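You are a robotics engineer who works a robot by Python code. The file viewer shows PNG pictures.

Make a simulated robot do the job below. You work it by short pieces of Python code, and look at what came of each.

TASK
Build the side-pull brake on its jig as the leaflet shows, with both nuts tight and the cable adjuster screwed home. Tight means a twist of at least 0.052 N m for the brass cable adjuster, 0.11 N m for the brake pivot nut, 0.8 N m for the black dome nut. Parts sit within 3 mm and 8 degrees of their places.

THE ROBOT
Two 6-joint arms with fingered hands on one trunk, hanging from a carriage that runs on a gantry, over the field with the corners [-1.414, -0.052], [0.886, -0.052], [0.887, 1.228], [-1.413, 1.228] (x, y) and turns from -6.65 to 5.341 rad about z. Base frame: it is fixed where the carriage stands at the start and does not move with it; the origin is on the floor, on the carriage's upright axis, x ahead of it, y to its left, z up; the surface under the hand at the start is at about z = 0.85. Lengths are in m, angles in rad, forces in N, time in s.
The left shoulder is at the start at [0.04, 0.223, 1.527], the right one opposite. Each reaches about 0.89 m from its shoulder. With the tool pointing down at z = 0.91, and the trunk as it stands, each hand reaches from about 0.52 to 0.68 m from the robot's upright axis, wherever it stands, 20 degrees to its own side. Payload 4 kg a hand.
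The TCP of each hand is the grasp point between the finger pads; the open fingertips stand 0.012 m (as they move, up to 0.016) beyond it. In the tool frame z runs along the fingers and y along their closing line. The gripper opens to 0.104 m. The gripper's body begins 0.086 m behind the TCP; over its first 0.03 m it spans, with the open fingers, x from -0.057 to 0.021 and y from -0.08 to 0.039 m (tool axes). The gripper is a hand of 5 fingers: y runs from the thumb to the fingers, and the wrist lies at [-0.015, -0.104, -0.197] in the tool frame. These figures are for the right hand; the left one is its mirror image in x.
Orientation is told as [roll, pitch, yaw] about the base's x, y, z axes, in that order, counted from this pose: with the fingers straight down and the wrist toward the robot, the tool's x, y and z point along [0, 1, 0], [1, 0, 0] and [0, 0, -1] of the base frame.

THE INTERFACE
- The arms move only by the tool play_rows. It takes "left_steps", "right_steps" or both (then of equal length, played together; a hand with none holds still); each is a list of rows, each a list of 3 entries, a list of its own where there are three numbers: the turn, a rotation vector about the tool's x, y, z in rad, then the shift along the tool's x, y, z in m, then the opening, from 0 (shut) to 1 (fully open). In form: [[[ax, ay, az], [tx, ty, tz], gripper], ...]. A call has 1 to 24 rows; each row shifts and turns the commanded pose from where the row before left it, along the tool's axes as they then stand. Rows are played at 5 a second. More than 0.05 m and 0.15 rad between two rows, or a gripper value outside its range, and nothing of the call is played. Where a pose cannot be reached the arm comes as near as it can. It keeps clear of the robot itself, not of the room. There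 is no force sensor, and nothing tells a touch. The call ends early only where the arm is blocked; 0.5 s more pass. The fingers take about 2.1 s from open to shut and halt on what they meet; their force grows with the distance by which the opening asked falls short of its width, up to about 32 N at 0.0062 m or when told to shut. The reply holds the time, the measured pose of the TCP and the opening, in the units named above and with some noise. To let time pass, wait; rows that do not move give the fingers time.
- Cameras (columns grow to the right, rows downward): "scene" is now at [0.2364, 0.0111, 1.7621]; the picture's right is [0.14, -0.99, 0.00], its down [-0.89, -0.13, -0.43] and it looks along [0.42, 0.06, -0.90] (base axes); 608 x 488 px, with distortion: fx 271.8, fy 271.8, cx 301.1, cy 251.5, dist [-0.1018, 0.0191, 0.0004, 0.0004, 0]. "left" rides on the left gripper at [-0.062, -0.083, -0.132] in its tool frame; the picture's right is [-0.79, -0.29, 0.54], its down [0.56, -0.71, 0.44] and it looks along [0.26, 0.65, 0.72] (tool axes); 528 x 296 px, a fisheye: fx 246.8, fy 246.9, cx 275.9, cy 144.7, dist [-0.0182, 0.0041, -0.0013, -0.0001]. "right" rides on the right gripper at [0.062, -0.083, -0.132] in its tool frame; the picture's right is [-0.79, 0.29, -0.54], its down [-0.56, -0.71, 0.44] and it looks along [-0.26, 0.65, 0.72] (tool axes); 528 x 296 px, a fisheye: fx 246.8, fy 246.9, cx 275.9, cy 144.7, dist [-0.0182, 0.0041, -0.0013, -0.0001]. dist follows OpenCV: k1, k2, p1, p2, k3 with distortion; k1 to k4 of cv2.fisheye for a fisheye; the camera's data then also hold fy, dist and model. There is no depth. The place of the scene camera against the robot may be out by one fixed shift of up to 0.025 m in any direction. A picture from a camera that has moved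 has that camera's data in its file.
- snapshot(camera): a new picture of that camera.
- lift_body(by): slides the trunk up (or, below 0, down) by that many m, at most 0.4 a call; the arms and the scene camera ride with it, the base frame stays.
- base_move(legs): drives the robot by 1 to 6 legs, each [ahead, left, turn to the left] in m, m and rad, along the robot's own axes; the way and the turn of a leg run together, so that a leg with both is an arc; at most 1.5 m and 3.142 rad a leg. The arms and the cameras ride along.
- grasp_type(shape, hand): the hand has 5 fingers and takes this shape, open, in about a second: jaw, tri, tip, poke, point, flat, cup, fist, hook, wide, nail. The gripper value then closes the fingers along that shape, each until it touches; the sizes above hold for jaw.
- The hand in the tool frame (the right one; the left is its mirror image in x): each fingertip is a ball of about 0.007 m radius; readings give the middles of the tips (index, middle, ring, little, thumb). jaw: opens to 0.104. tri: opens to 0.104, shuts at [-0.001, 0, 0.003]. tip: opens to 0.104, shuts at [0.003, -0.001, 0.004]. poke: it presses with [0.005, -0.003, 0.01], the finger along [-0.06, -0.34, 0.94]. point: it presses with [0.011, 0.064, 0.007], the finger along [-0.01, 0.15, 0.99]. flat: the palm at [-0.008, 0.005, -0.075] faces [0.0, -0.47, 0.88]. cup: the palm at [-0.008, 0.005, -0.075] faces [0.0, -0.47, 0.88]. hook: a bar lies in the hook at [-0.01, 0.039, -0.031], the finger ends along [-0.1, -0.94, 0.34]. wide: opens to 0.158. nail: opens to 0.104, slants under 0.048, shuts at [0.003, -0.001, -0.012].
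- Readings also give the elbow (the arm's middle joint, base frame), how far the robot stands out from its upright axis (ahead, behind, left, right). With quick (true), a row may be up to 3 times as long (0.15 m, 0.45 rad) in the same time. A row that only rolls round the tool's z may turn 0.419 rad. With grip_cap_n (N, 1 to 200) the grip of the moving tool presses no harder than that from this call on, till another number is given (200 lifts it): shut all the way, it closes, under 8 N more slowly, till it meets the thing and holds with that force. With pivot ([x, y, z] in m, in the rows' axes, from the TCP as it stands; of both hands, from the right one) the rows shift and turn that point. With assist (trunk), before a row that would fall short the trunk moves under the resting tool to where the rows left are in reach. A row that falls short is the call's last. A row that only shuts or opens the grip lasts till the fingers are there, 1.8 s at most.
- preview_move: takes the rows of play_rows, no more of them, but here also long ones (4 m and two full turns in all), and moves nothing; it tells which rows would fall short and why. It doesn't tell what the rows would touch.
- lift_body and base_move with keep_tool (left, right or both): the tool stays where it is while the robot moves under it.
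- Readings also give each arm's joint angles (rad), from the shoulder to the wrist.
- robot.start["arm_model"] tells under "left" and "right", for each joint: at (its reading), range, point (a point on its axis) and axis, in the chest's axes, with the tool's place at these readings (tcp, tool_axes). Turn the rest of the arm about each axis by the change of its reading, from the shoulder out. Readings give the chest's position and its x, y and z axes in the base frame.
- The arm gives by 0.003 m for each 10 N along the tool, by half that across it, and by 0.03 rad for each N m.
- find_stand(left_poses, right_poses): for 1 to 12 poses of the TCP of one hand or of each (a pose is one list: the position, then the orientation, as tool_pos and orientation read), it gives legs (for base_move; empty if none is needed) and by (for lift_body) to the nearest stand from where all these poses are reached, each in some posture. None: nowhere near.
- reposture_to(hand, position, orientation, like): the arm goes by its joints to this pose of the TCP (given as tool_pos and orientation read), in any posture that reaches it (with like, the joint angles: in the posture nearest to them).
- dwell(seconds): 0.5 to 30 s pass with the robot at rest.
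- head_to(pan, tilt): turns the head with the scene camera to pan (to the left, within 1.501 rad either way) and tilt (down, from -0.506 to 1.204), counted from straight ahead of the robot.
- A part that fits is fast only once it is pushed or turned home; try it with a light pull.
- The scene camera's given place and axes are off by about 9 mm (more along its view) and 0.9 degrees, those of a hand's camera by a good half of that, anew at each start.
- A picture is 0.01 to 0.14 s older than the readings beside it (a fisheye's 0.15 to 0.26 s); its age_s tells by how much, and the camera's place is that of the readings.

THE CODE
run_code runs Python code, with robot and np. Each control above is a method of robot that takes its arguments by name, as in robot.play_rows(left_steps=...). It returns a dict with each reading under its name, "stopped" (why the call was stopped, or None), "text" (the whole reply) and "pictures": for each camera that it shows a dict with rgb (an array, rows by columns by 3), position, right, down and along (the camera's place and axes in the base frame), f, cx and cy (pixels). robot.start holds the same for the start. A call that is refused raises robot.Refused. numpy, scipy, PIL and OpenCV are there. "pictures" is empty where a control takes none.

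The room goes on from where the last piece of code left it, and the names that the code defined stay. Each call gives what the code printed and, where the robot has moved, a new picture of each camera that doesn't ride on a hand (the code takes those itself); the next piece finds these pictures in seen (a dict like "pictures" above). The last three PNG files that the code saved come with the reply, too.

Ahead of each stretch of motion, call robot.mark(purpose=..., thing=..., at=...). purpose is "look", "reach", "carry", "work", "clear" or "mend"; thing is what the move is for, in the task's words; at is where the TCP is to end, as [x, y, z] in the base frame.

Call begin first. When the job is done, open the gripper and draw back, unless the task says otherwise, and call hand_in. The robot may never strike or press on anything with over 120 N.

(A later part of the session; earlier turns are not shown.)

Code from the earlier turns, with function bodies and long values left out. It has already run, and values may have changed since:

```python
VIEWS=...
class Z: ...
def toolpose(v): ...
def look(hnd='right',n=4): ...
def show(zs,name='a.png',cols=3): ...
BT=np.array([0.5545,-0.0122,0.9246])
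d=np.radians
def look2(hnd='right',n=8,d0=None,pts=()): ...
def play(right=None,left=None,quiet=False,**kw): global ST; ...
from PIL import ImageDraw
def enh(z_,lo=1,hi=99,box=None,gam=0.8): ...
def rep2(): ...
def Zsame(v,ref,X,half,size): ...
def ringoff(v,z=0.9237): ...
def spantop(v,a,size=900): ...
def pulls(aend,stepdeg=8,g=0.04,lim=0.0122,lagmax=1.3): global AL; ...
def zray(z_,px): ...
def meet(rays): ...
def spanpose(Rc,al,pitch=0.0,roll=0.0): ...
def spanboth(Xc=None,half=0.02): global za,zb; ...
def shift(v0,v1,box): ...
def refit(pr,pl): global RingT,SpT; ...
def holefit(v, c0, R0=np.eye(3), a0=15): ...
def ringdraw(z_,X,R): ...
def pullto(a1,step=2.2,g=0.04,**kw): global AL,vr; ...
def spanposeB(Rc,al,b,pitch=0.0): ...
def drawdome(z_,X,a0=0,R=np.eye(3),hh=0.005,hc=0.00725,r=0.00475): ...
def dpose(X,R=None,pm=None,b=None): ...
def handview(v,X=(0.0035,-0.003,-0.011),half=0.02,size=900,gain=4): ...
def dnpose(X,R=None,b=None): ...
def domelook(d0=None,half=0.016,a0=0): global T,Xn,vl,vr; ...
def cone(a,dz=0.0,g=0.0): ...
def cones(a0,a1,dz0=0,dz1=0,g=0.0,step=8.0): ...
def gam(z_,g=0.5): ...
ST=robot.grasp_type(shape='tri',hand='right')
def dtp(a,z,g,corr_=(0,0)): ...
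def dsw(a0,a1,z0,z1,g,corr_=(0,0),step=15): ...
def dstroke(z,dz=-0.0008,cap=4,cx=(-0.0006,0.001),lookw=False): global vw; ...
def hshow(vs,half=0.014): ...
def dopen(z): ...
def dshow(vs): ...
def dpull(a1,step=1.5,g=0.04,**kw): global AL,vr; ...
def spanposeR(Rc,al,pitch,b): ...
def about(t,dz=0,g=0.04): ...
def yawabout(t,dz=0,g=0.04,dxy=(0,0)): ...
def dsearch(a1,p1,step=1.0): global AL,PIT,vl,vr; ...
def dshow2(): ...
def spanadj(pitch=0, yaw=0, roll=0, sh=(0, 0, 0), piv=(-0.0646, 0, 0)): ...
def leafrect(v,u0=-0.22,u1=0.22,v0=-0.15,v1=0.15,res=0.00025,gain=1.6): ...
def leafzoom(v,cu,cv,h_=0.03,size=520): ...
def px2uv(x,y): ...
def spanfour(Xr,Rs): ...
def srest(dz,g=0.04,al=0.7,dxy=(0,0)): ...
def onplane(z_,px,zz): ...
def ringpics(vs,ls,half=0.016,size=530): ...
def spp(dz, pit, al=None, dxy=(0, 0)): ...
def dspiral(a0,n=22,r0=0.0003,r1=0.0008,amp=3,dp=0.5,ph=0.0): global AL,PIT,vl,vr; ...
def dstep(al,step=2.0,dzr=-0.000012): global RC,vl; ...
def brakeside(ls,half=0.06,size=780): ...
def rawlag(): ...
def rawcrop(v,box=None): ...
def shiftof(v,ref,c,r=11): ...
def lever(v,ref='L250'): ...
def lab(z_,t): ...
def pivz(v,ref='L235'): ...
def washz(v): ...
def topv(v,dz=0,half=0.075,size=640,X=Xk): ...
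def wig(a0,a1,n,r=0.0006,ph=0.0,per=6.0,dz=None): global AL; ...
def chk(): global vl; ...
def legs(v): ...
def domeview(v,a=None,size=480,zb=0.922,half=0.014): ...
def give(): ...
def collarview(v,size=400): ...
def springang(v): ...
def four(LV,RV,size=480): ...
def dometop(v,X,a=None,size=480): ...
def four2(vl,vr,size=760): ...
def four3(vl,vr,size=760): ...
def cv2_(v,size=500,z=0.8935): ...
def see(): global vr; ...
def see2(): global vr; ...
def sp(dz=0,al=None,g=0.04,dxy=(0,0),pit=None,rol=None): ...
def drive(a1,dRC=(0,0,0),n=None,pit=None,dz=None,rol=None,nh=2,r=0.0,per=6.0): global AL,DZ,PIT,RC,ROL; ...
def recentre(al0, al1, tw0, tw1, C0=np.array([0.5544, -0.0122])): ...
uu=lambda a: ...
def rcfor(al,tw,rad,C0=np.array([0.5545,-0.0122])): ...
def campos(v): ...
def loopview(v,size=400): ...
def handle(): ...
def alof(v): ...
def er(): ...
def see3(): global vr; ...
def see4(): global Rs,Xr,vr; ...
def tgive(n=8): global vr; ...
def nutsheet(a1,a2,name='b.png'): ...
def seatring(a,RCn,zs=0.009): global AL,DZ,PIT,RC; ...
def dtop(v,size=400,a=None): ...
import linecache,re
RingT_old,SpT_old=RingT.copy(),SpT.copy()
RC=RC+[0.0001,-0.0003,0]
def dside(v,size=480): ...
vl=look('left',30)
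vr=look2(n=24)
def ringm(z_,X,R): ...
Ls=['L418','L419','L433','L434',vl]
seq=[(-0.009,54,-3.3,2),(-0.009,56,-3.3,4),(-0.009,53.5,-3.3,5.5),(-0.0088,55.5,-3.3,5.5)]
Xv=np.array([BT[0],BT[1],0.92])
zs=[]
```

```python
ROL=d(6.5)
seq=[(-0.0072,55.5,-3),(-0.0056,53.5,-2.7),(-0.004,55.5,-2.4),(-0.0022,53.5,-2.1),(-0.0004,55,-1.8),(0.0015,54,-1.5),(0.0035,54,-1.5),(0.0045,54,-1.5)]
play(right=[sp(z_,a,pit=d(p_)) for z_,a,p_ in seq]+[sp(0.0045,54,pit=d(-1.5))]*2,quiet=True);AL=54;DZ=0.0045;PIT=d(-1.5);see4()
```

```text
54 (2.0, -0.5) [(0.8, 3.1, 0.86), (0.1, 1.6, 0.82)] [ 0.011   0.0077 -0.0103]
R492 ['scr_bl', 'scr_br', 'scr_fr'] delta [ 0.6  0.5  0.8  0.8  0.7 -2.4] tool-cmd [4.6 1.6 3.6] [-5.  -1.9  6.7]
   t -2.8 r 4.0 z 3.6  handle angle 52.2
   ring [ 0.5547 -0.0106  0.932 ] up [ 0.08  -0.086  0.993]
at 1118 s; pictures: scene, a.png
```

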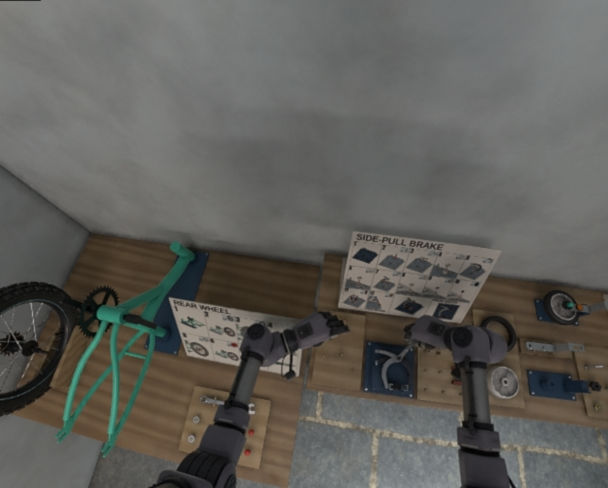

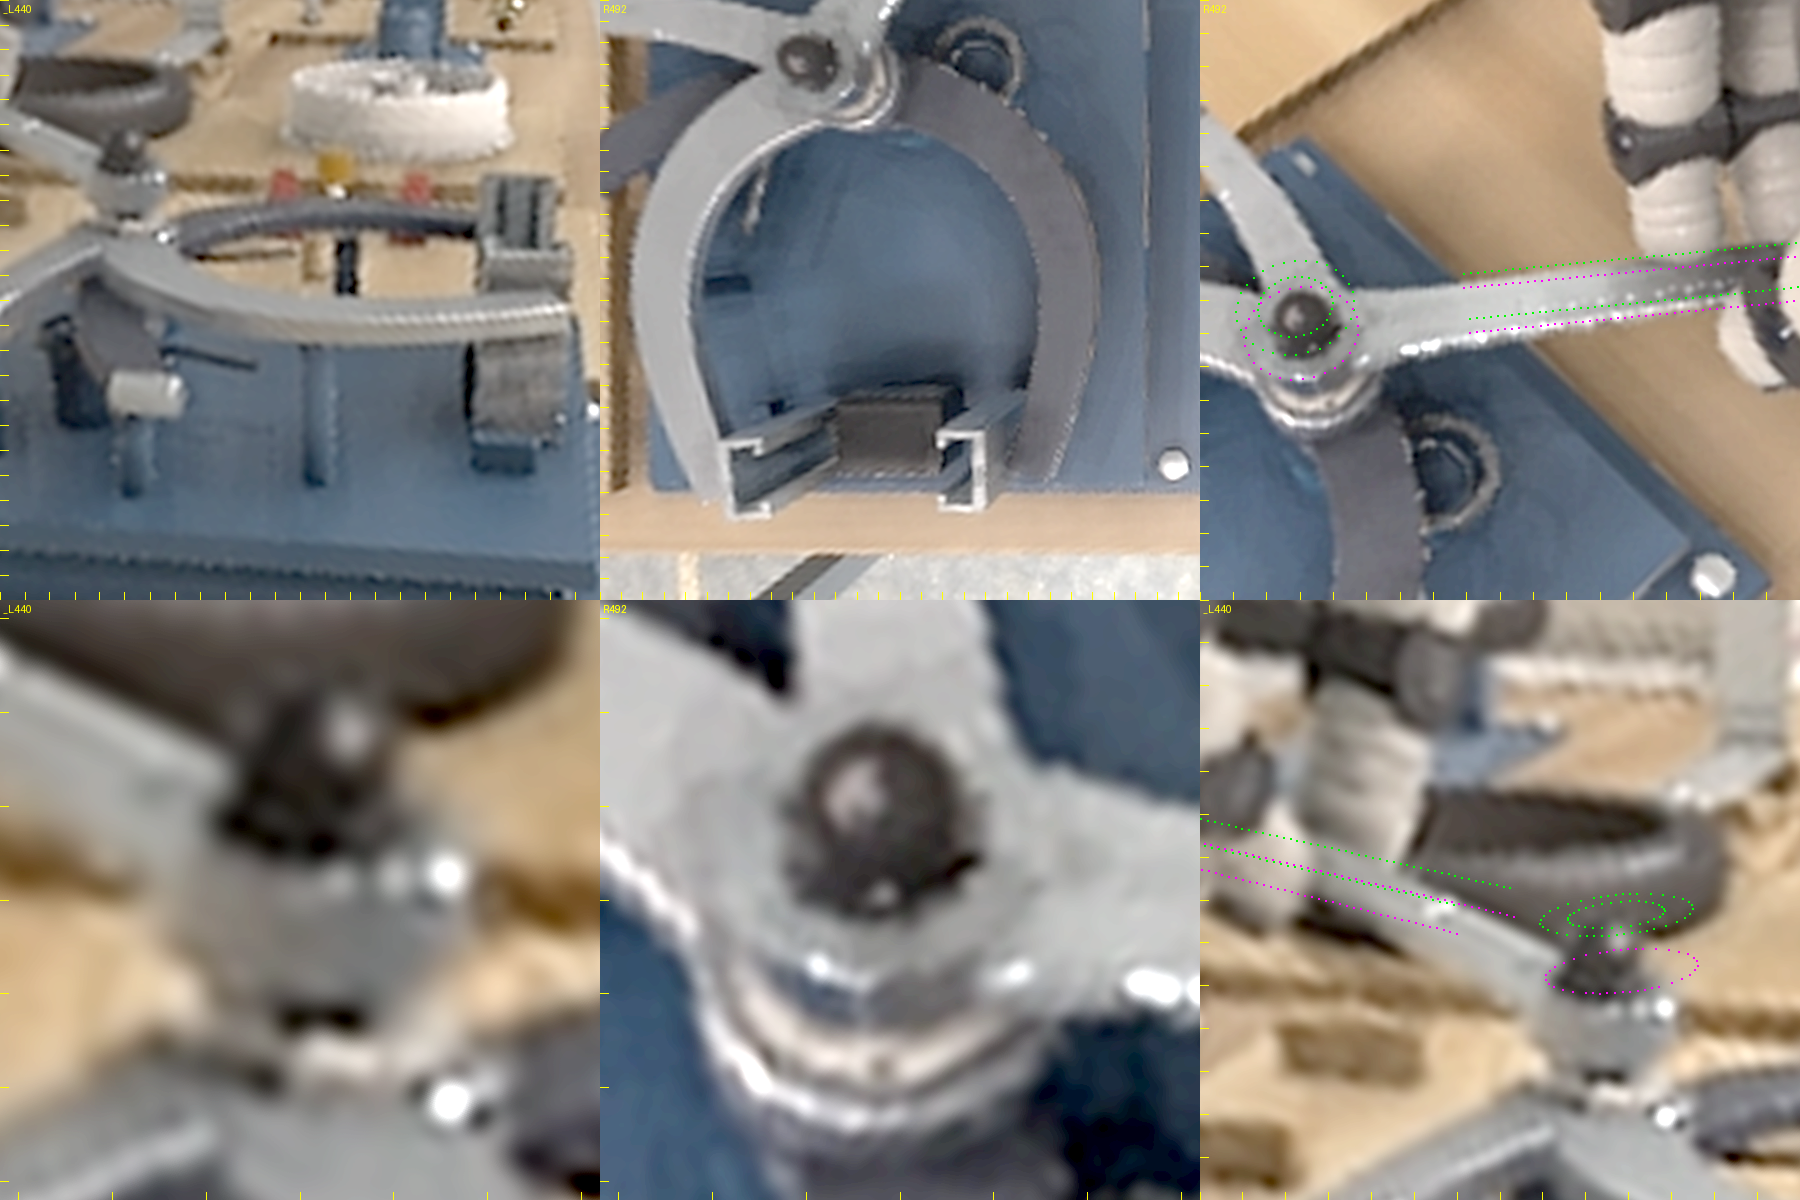

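```python
drive(54.5,(0,-0.0002,0),n=6,pit=-3.5,dz=-0.0078,rol=6);see4();print(np.array(ST['right_fingertips'])[[0,1,4]])
```

```text
54.5 (2.4, 0.1) [(2.2, 0.5, 0.87), (-0.1, 0.1, 0.95)] [ 0.011   0.0077 -0.0103]
R493 ['scr_br', 'scr_fr'] delta [ 0.1 -0.3  0.   0.8  0.3 -1.3] tool-cmd [3.6 0.4 4.9] [-7.   2.8  4.2]
   t -2.7 r 2.4 z 4.9  handle angle 52.8
   ring [ 0.5539 -0.0121  0.9231] up [ 0.058 -0.107  0.993]
[[ 0.006   0.011   0.0038]
 [-0.0098  0.0077  0.0026]
 [ 0.0002 -0.0103  0.0026]]
at 1119 s; pictures: scene, a.png
```

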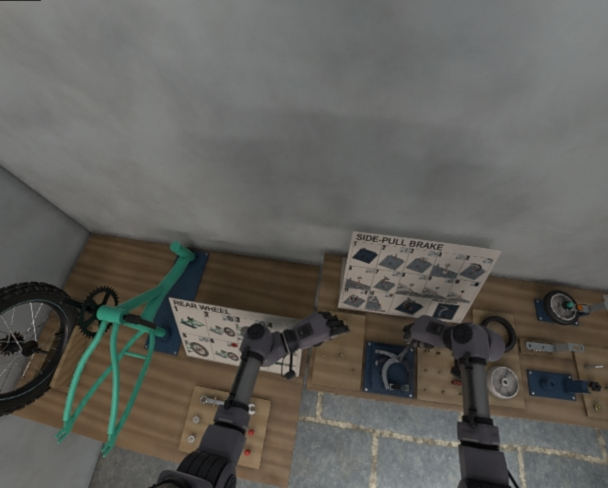

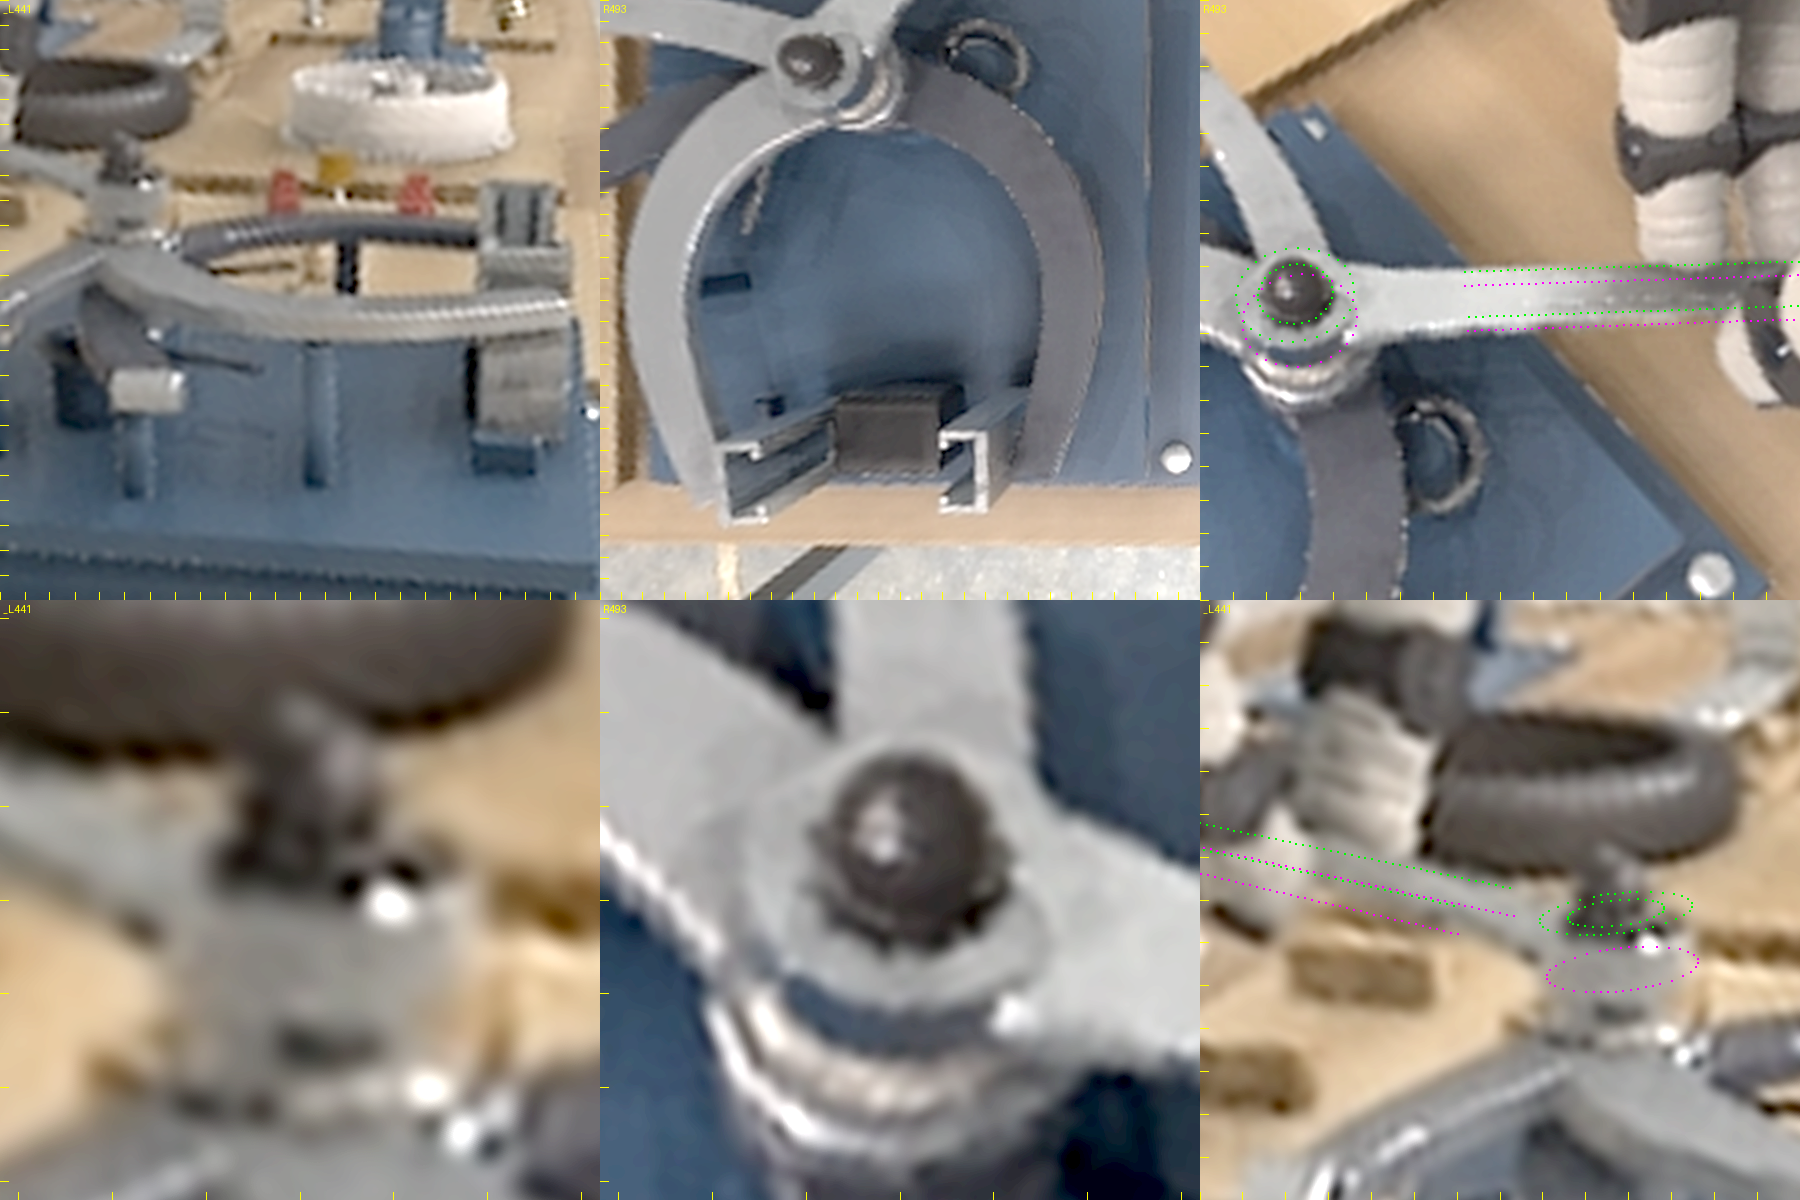

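```python
def liftrock(z0,z1,n,pit,a=54.5,rol=6,amp=0.0010,da=2.5):
    global AL,DZ,PIT,ROL
    poses=[];p0=np.degrees(PIT)
    for i in range(n):
        f=(i+1)/n;sg=1 if (i//1)%2==0 else -1
        poses.append(sp(z0+(z1-z0)*f,a+da*(1 if (i//2)%2==0 else -1),dxy=uu(a)[:2]*amp*sg,pit=d(p0+(pit-p0)*min(1,(i+1)/3)),rol=d(rol)))
    poses+=[sp(z1,a,pit=d(pit),rol=d(rol))]*2
    play(right=poses,quiet=True);AL=a;DZ=z1;PIT=d(pit);ROL=d(rol)
RC=RC+[0,-0.0002,0]
liftrock(-0.0078,-0.004,8,-6.5);see4()
```

```text
54.5 (2.4, -0.1) [(2.1, 0.5, 0.87), (0.0, 1.2, 0.39)] [ 0.0114  0.0077 -0.0103]
R494 ['scr_bl', 'scr_br', 'scr_fr'] delta [ 1.4  1.  -3.1 -0.1  1.2 -1.3] tool-cmd [3.7 1.2 3.7] [-1.7 -0.8 -1.4]
   t -2.3 r 3.1 z 3.7  handle angle 52.5
   ring [ 0.5543 -0.0117  0.9295] up [ 0.024 -0.155  0.988]
at 1121 s; pictures: scene, a.png
```

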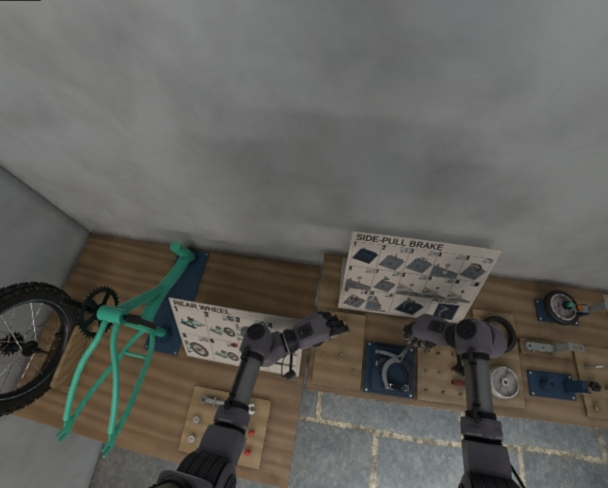

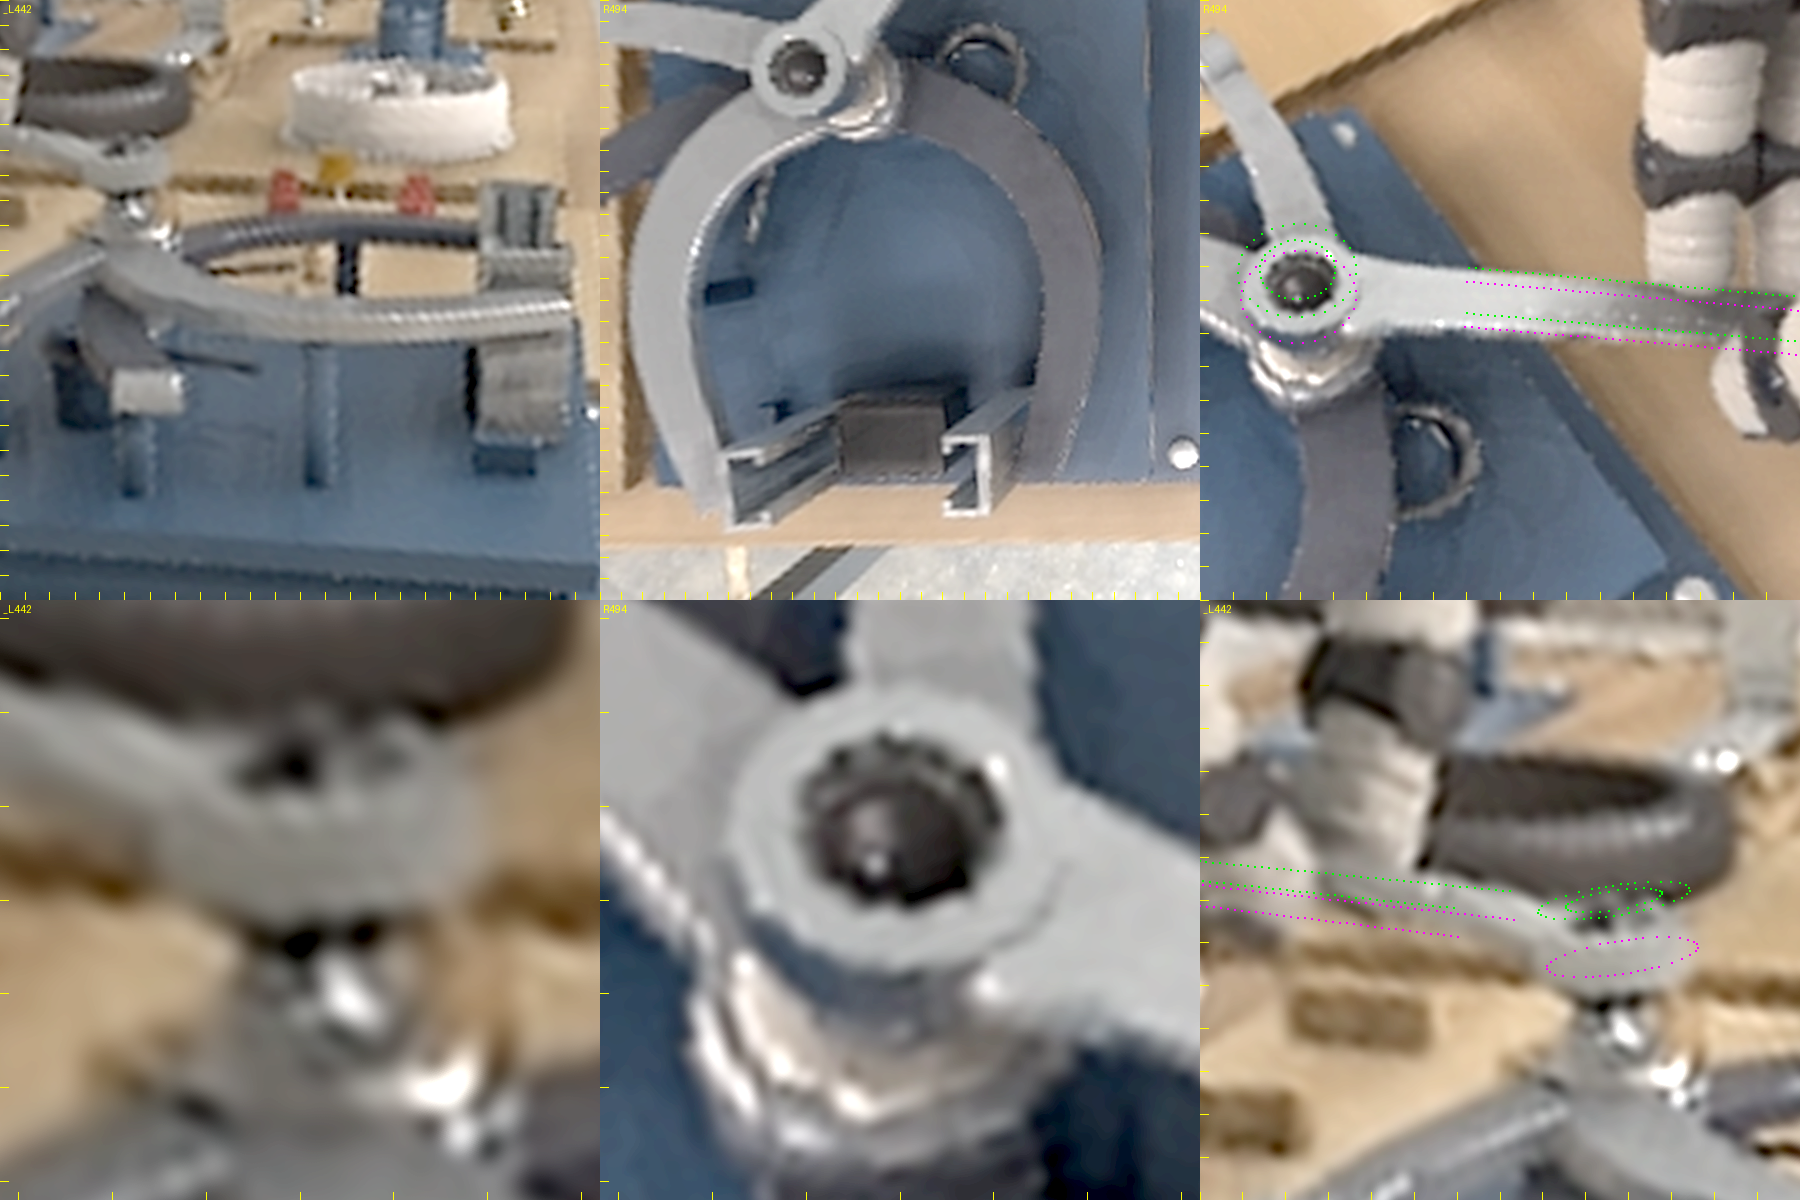

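```python
poses=[sp(-0.003,56,dxy=uu(55)[:2]*0.0008,pit=d(-6.5)),sp(-0.002,53,dxy=-uu(55)[:2]*0.0008,pit=d(-6.5)),sp(-0.0008,55.5,dxy=uu(55)[:2]*0.0006,pit=d(-6.3)),sp(0.0008,54,pit=d(-5.5)),sp(0.0025,54,pit=d(-4.5)),sp(0.0045,54,pit=d(-3.5))]
play(right=poses+[poses[-1]]*2,quiet=True);AL=54;DZ=0.0045;PIT=d(-3.5)
chk();vr=look2(n=12);pp,RR=toolpose(vr)
RT_,ST_=spanadj(pitch=d(2.3),roll=d(-6));Xr=pp+RR@RT_;Rs=RR@ST_;print(Xr,np.degrees(np.arctan2(Rs[1,0],Rs[0,0])),Rs[:,2],RT_);spanfour(Xr,Rs)
```

```text
54 (2.3, -0.1) [(1.6, 0.5, 0.87), (0.1, -0.3, 0.62)] [ 0.01    0.0085 -0.0097]
R495 ['scr_bl', 'scr_br', 'scr_fr'] delta [ 0.1  0.2  2.2  1.   0.2 -1.5] tool-cmd [4.7 1.7 3.8] [-5.9 -5.7  5.8]
[ 0.5547 -0.0107  0.932 ] 54.57675202895573 [-0.0131 -0.0152  0.9998] [0.065  0.0096 0.0088]
at 1123 s; pictures: scene, a.png
```

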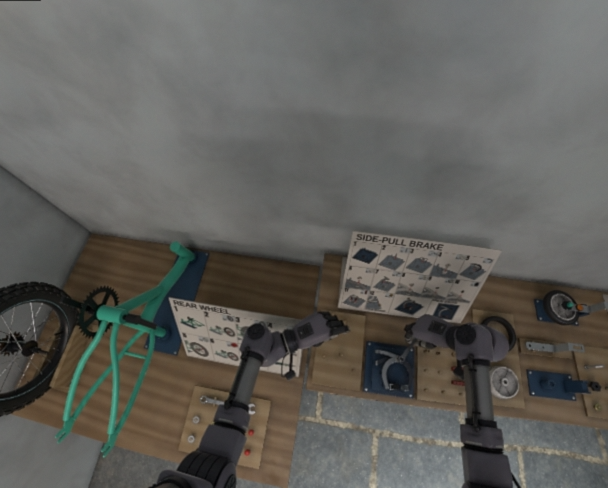

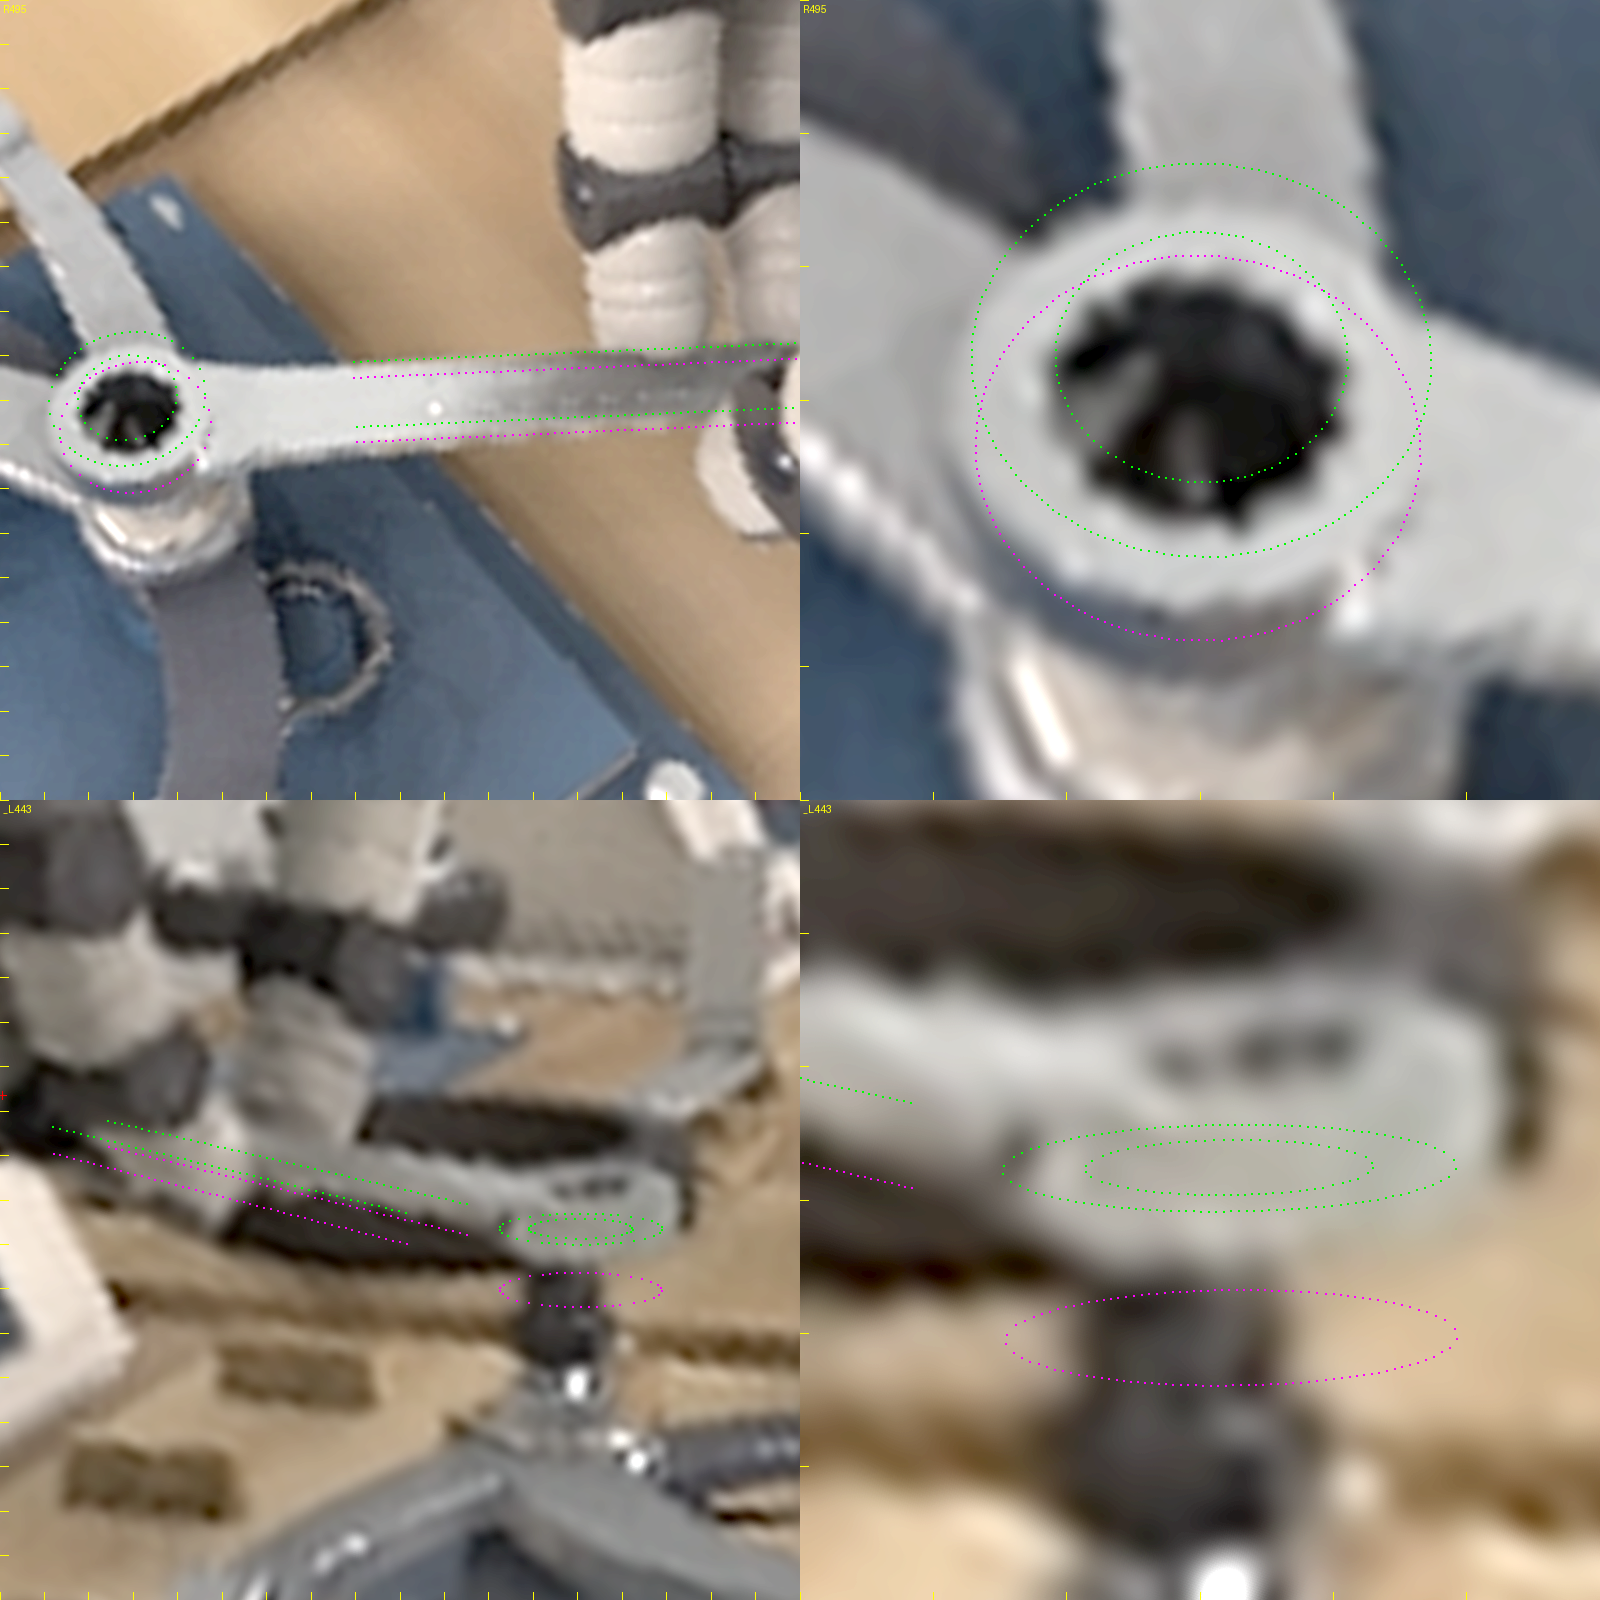

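```python
RT_,ST_=spanadj(pitch=d(-0.9),yaw=d(3.3),roll=d(-4),sh=(0,0,0.0));Xr=pp+RR@RT_;Rs=RR@ST_;print(Xr,np.degrees(np.arctan2(Rs[1,0],Rs[0,0])),Rs[:,2],RT_);spanfour(Xr,Rs)
```

```text
[ 0.5518 -0.009   0.936 ] 57.540033517051555 [-0.0185 -0.0845  0.9962] [0.0654 0.0061 0.005 ]
at 1123 s; pictures: a.png
```

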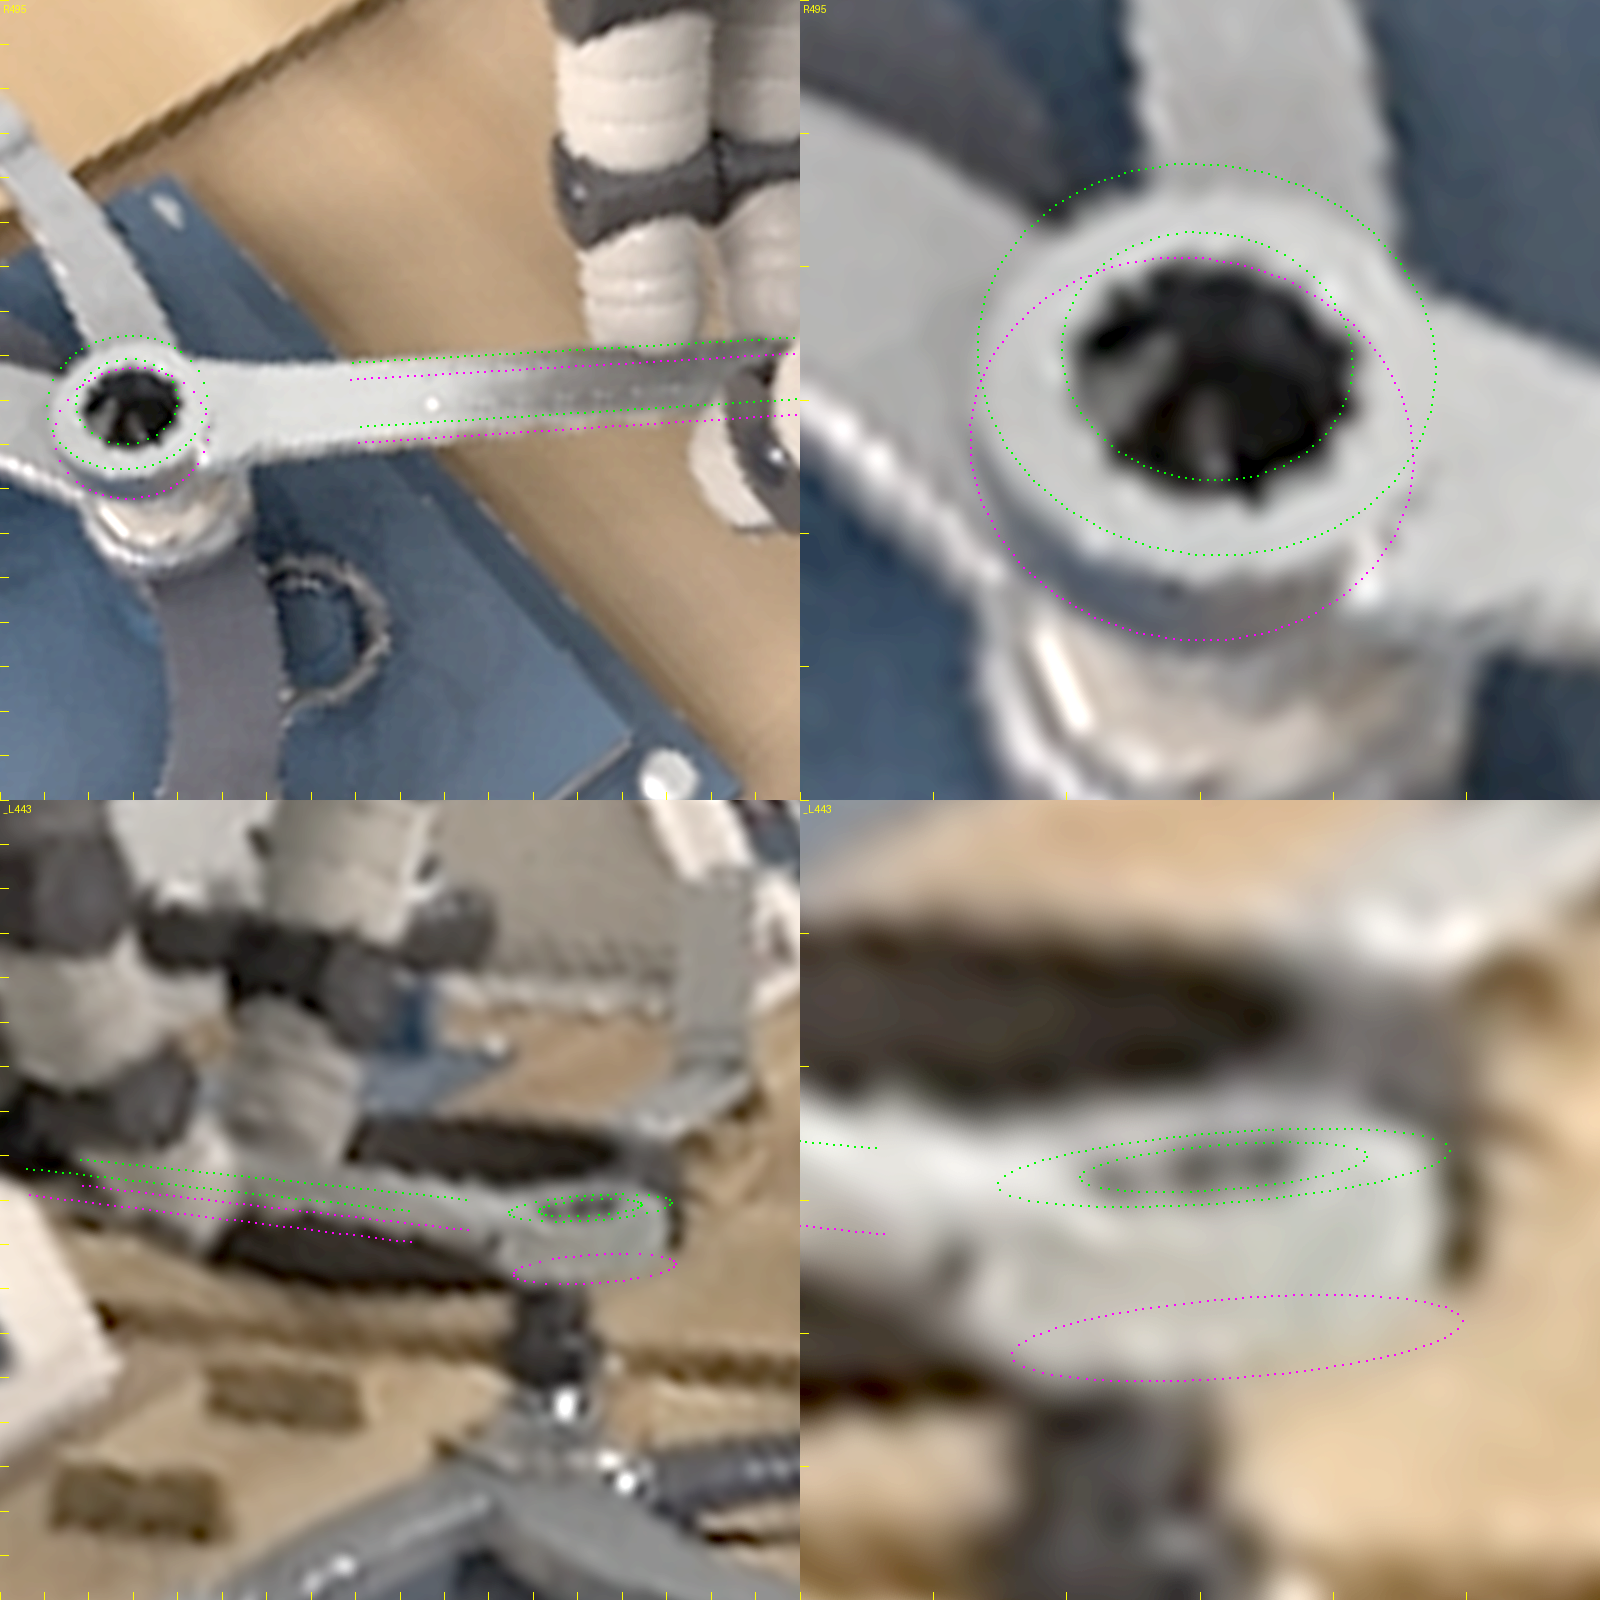

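```python
RingT,SpT=spanadj(pitch=d(-0.6),yaw=d(3.2),roll=d(-3.5),sh=(-0.0005,0,0.0))
robot.mark(purpose='work',thing='brake pivot nut',at=list(sp(0.002,25,pit=0,rol=0)[0]))
RC=np.array([0.5540,-0.0122,0.9209])
poses=[sp(0.0060,52,dxy=(-0.0022,0.0022),pit=d(-3),rol=d(2)),sp(0.0075,45,dxy=(-0.0012,0.0012),pit=d(-1.7),rol=d(1)),sp(0.0085,38,dxy=(-0.0004,0.0004),pit=d(-0.5),rol=0),sp(0.0088,31,pit=0,rol=0),sp(0.0085,25,pit=0,rol=0),sp(0.007,25,pit=0,rol=0),sp(0.0055,25,pit=0,rol=0)]
play(right=poses+[poses[-1]]*2,quiet=True);AL=25;DZ=0.0055;PIT=0.0;ROL=0.0
chk();vr=look2(n=12);pp,RR=toolpose(vr);Xr=pp+RR@RingT;Rs=RR@SpT;print(Xr,np.degrees(np.arctan2(Rs[1,0],Rs[0,0])),Rs[:,2]);spanfour(Xr,Rs)
```

```text
25 (2.5, -0.1) [(1.5, 0.7, 0.85), (-3.0, 0.2, 0.27)] [ 0.01    0.0073 -0.0096]
R496 ['scr_br', 'scr_fr'] delta [ 0.1  0.3 -0.3 -0.6  0.3  0. ] tool-cmd [3.6 0.  4.7] [-4.5 -0.5  2.2]
[ 0.5532 -0.0118  0.9326] 25.12572648135128 [0.0045 0.0005 1.    ]
at 1125 s; pictures: scene, a.png
```

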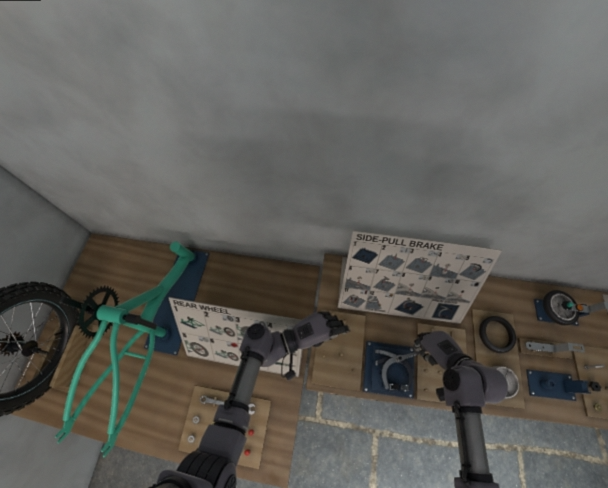

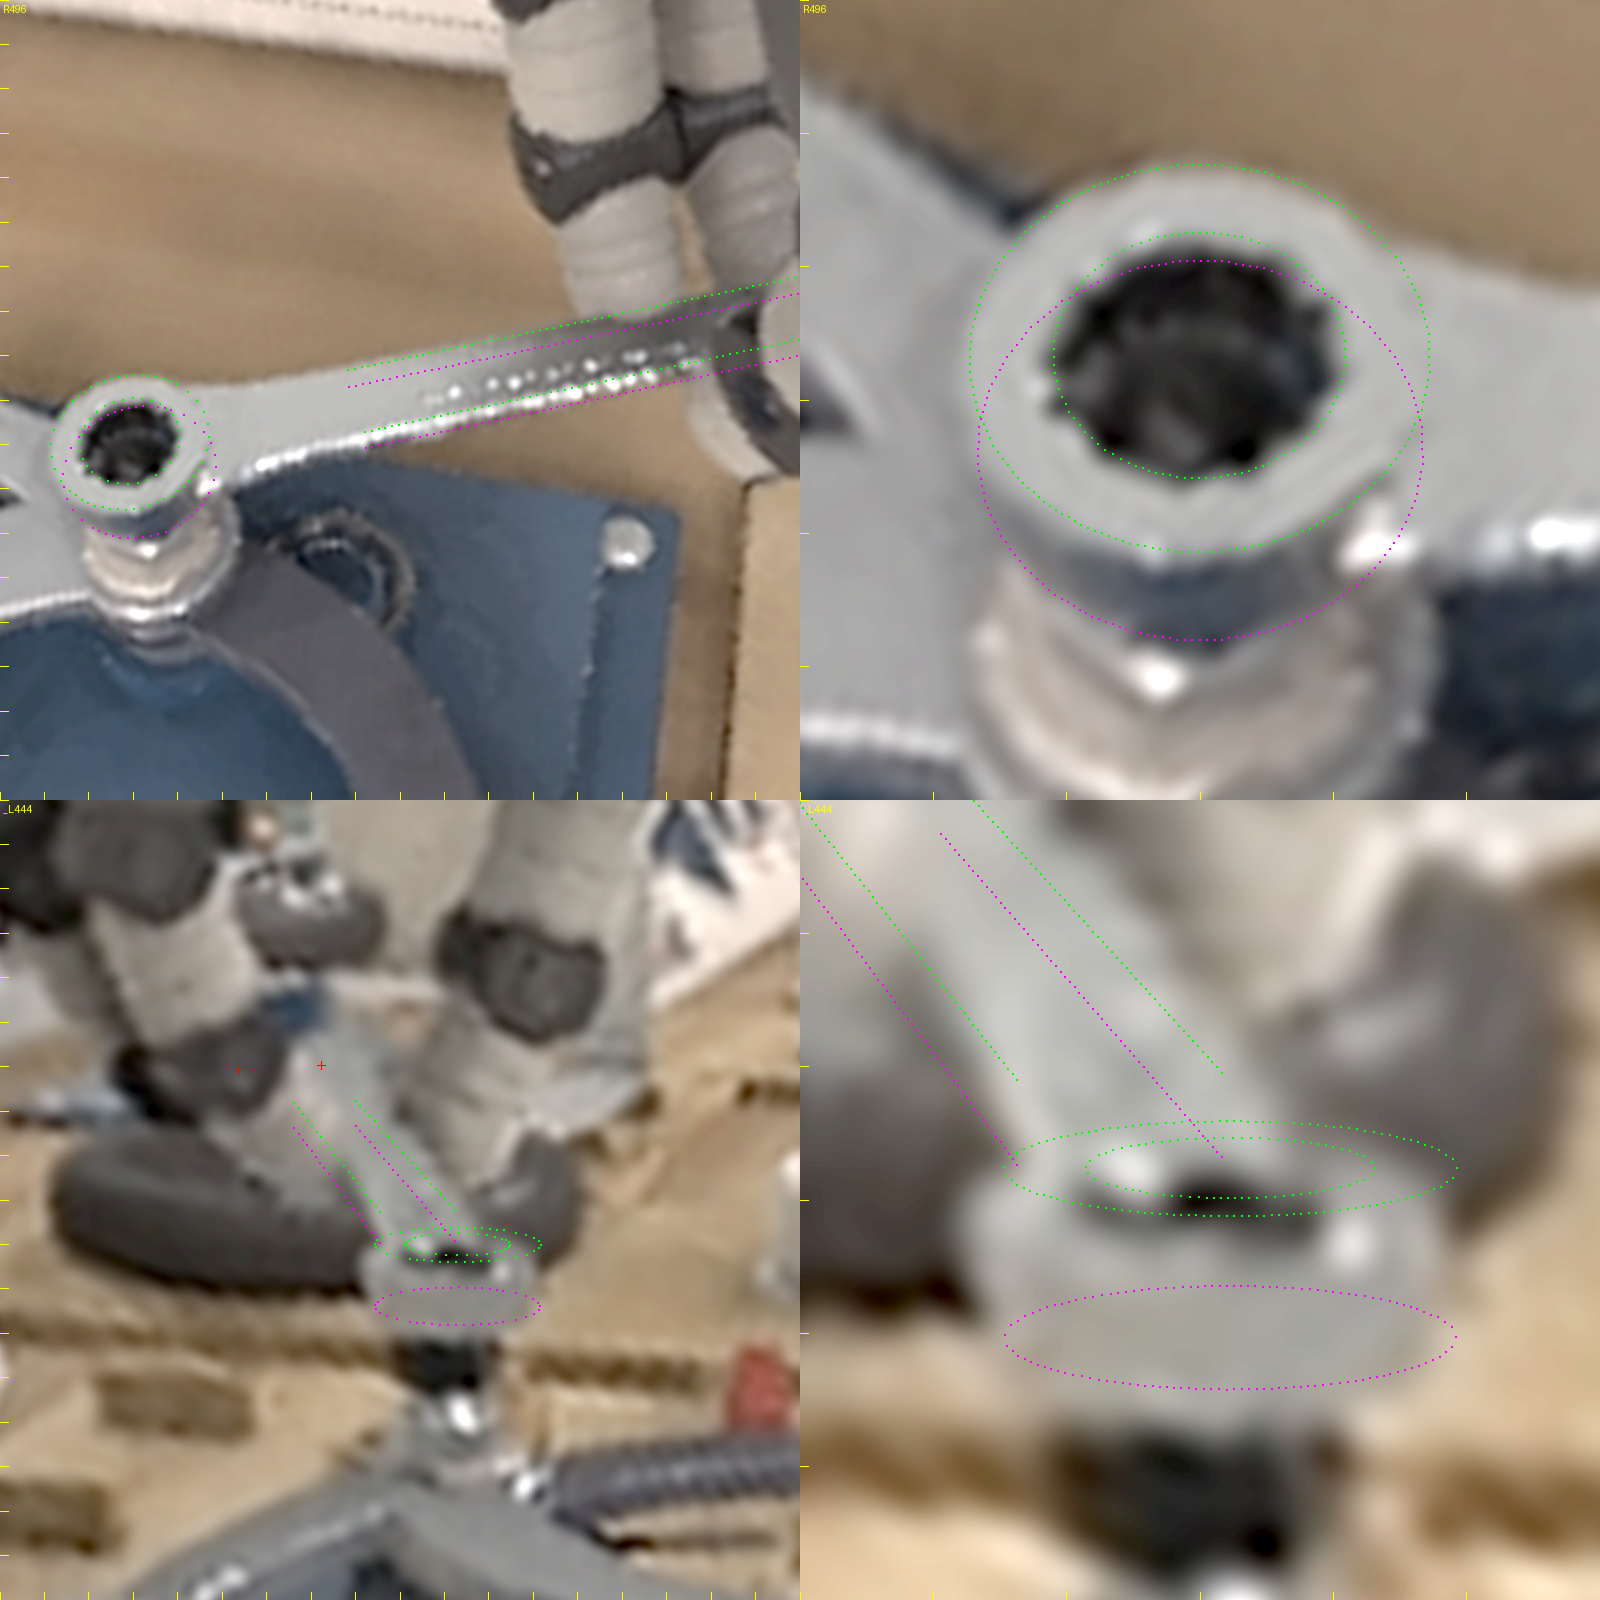

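```python
RC=RC+uu(25)*0.0005
seq=[(0.004,25,0.3,0),(0.0028,27,0.6,0.6),(0.0018,23,1,-0.6),(0.001,27,1,0.7),(0.0002,22.5,1,-0.7),(-0.0006,27.5,1,0.7),(-0.0012,23,1,-0.7),(-0.0018,26,1,0.5)]
play(right=[sp(z_,a,pit=d(p_),dxy=uu(25)[:2]*r_/1000) for z_,a,p_,r_ in seq]+[sp(-0.002,25,pit=d(1))]*2,quiet=True);AL=25;DZ=-0.002;PIT=d(1);see4()
```

```text
25 (3.3, -0.5) [(2.5, 0.3, 0.87), (-3.0, -0.2, 0.36)] [ 0.01    0.0073 -0.0096]
R497 ['scr_br', 'scr_fr'] delta [-0.8  0.1  1.  -0.1 -1.7 -0.1] tool-cmd [ 4.5 -1.9  4.8] [-3.6 -3.9  7.4]
   t -3.6 r 3.3 z 4.8  handle angle 25.0
   ring [ 0.5544 -0.0132  0.9242] up [0.017 0.007 1.   ]
at 1127 s; pictures: scene, a.png
```

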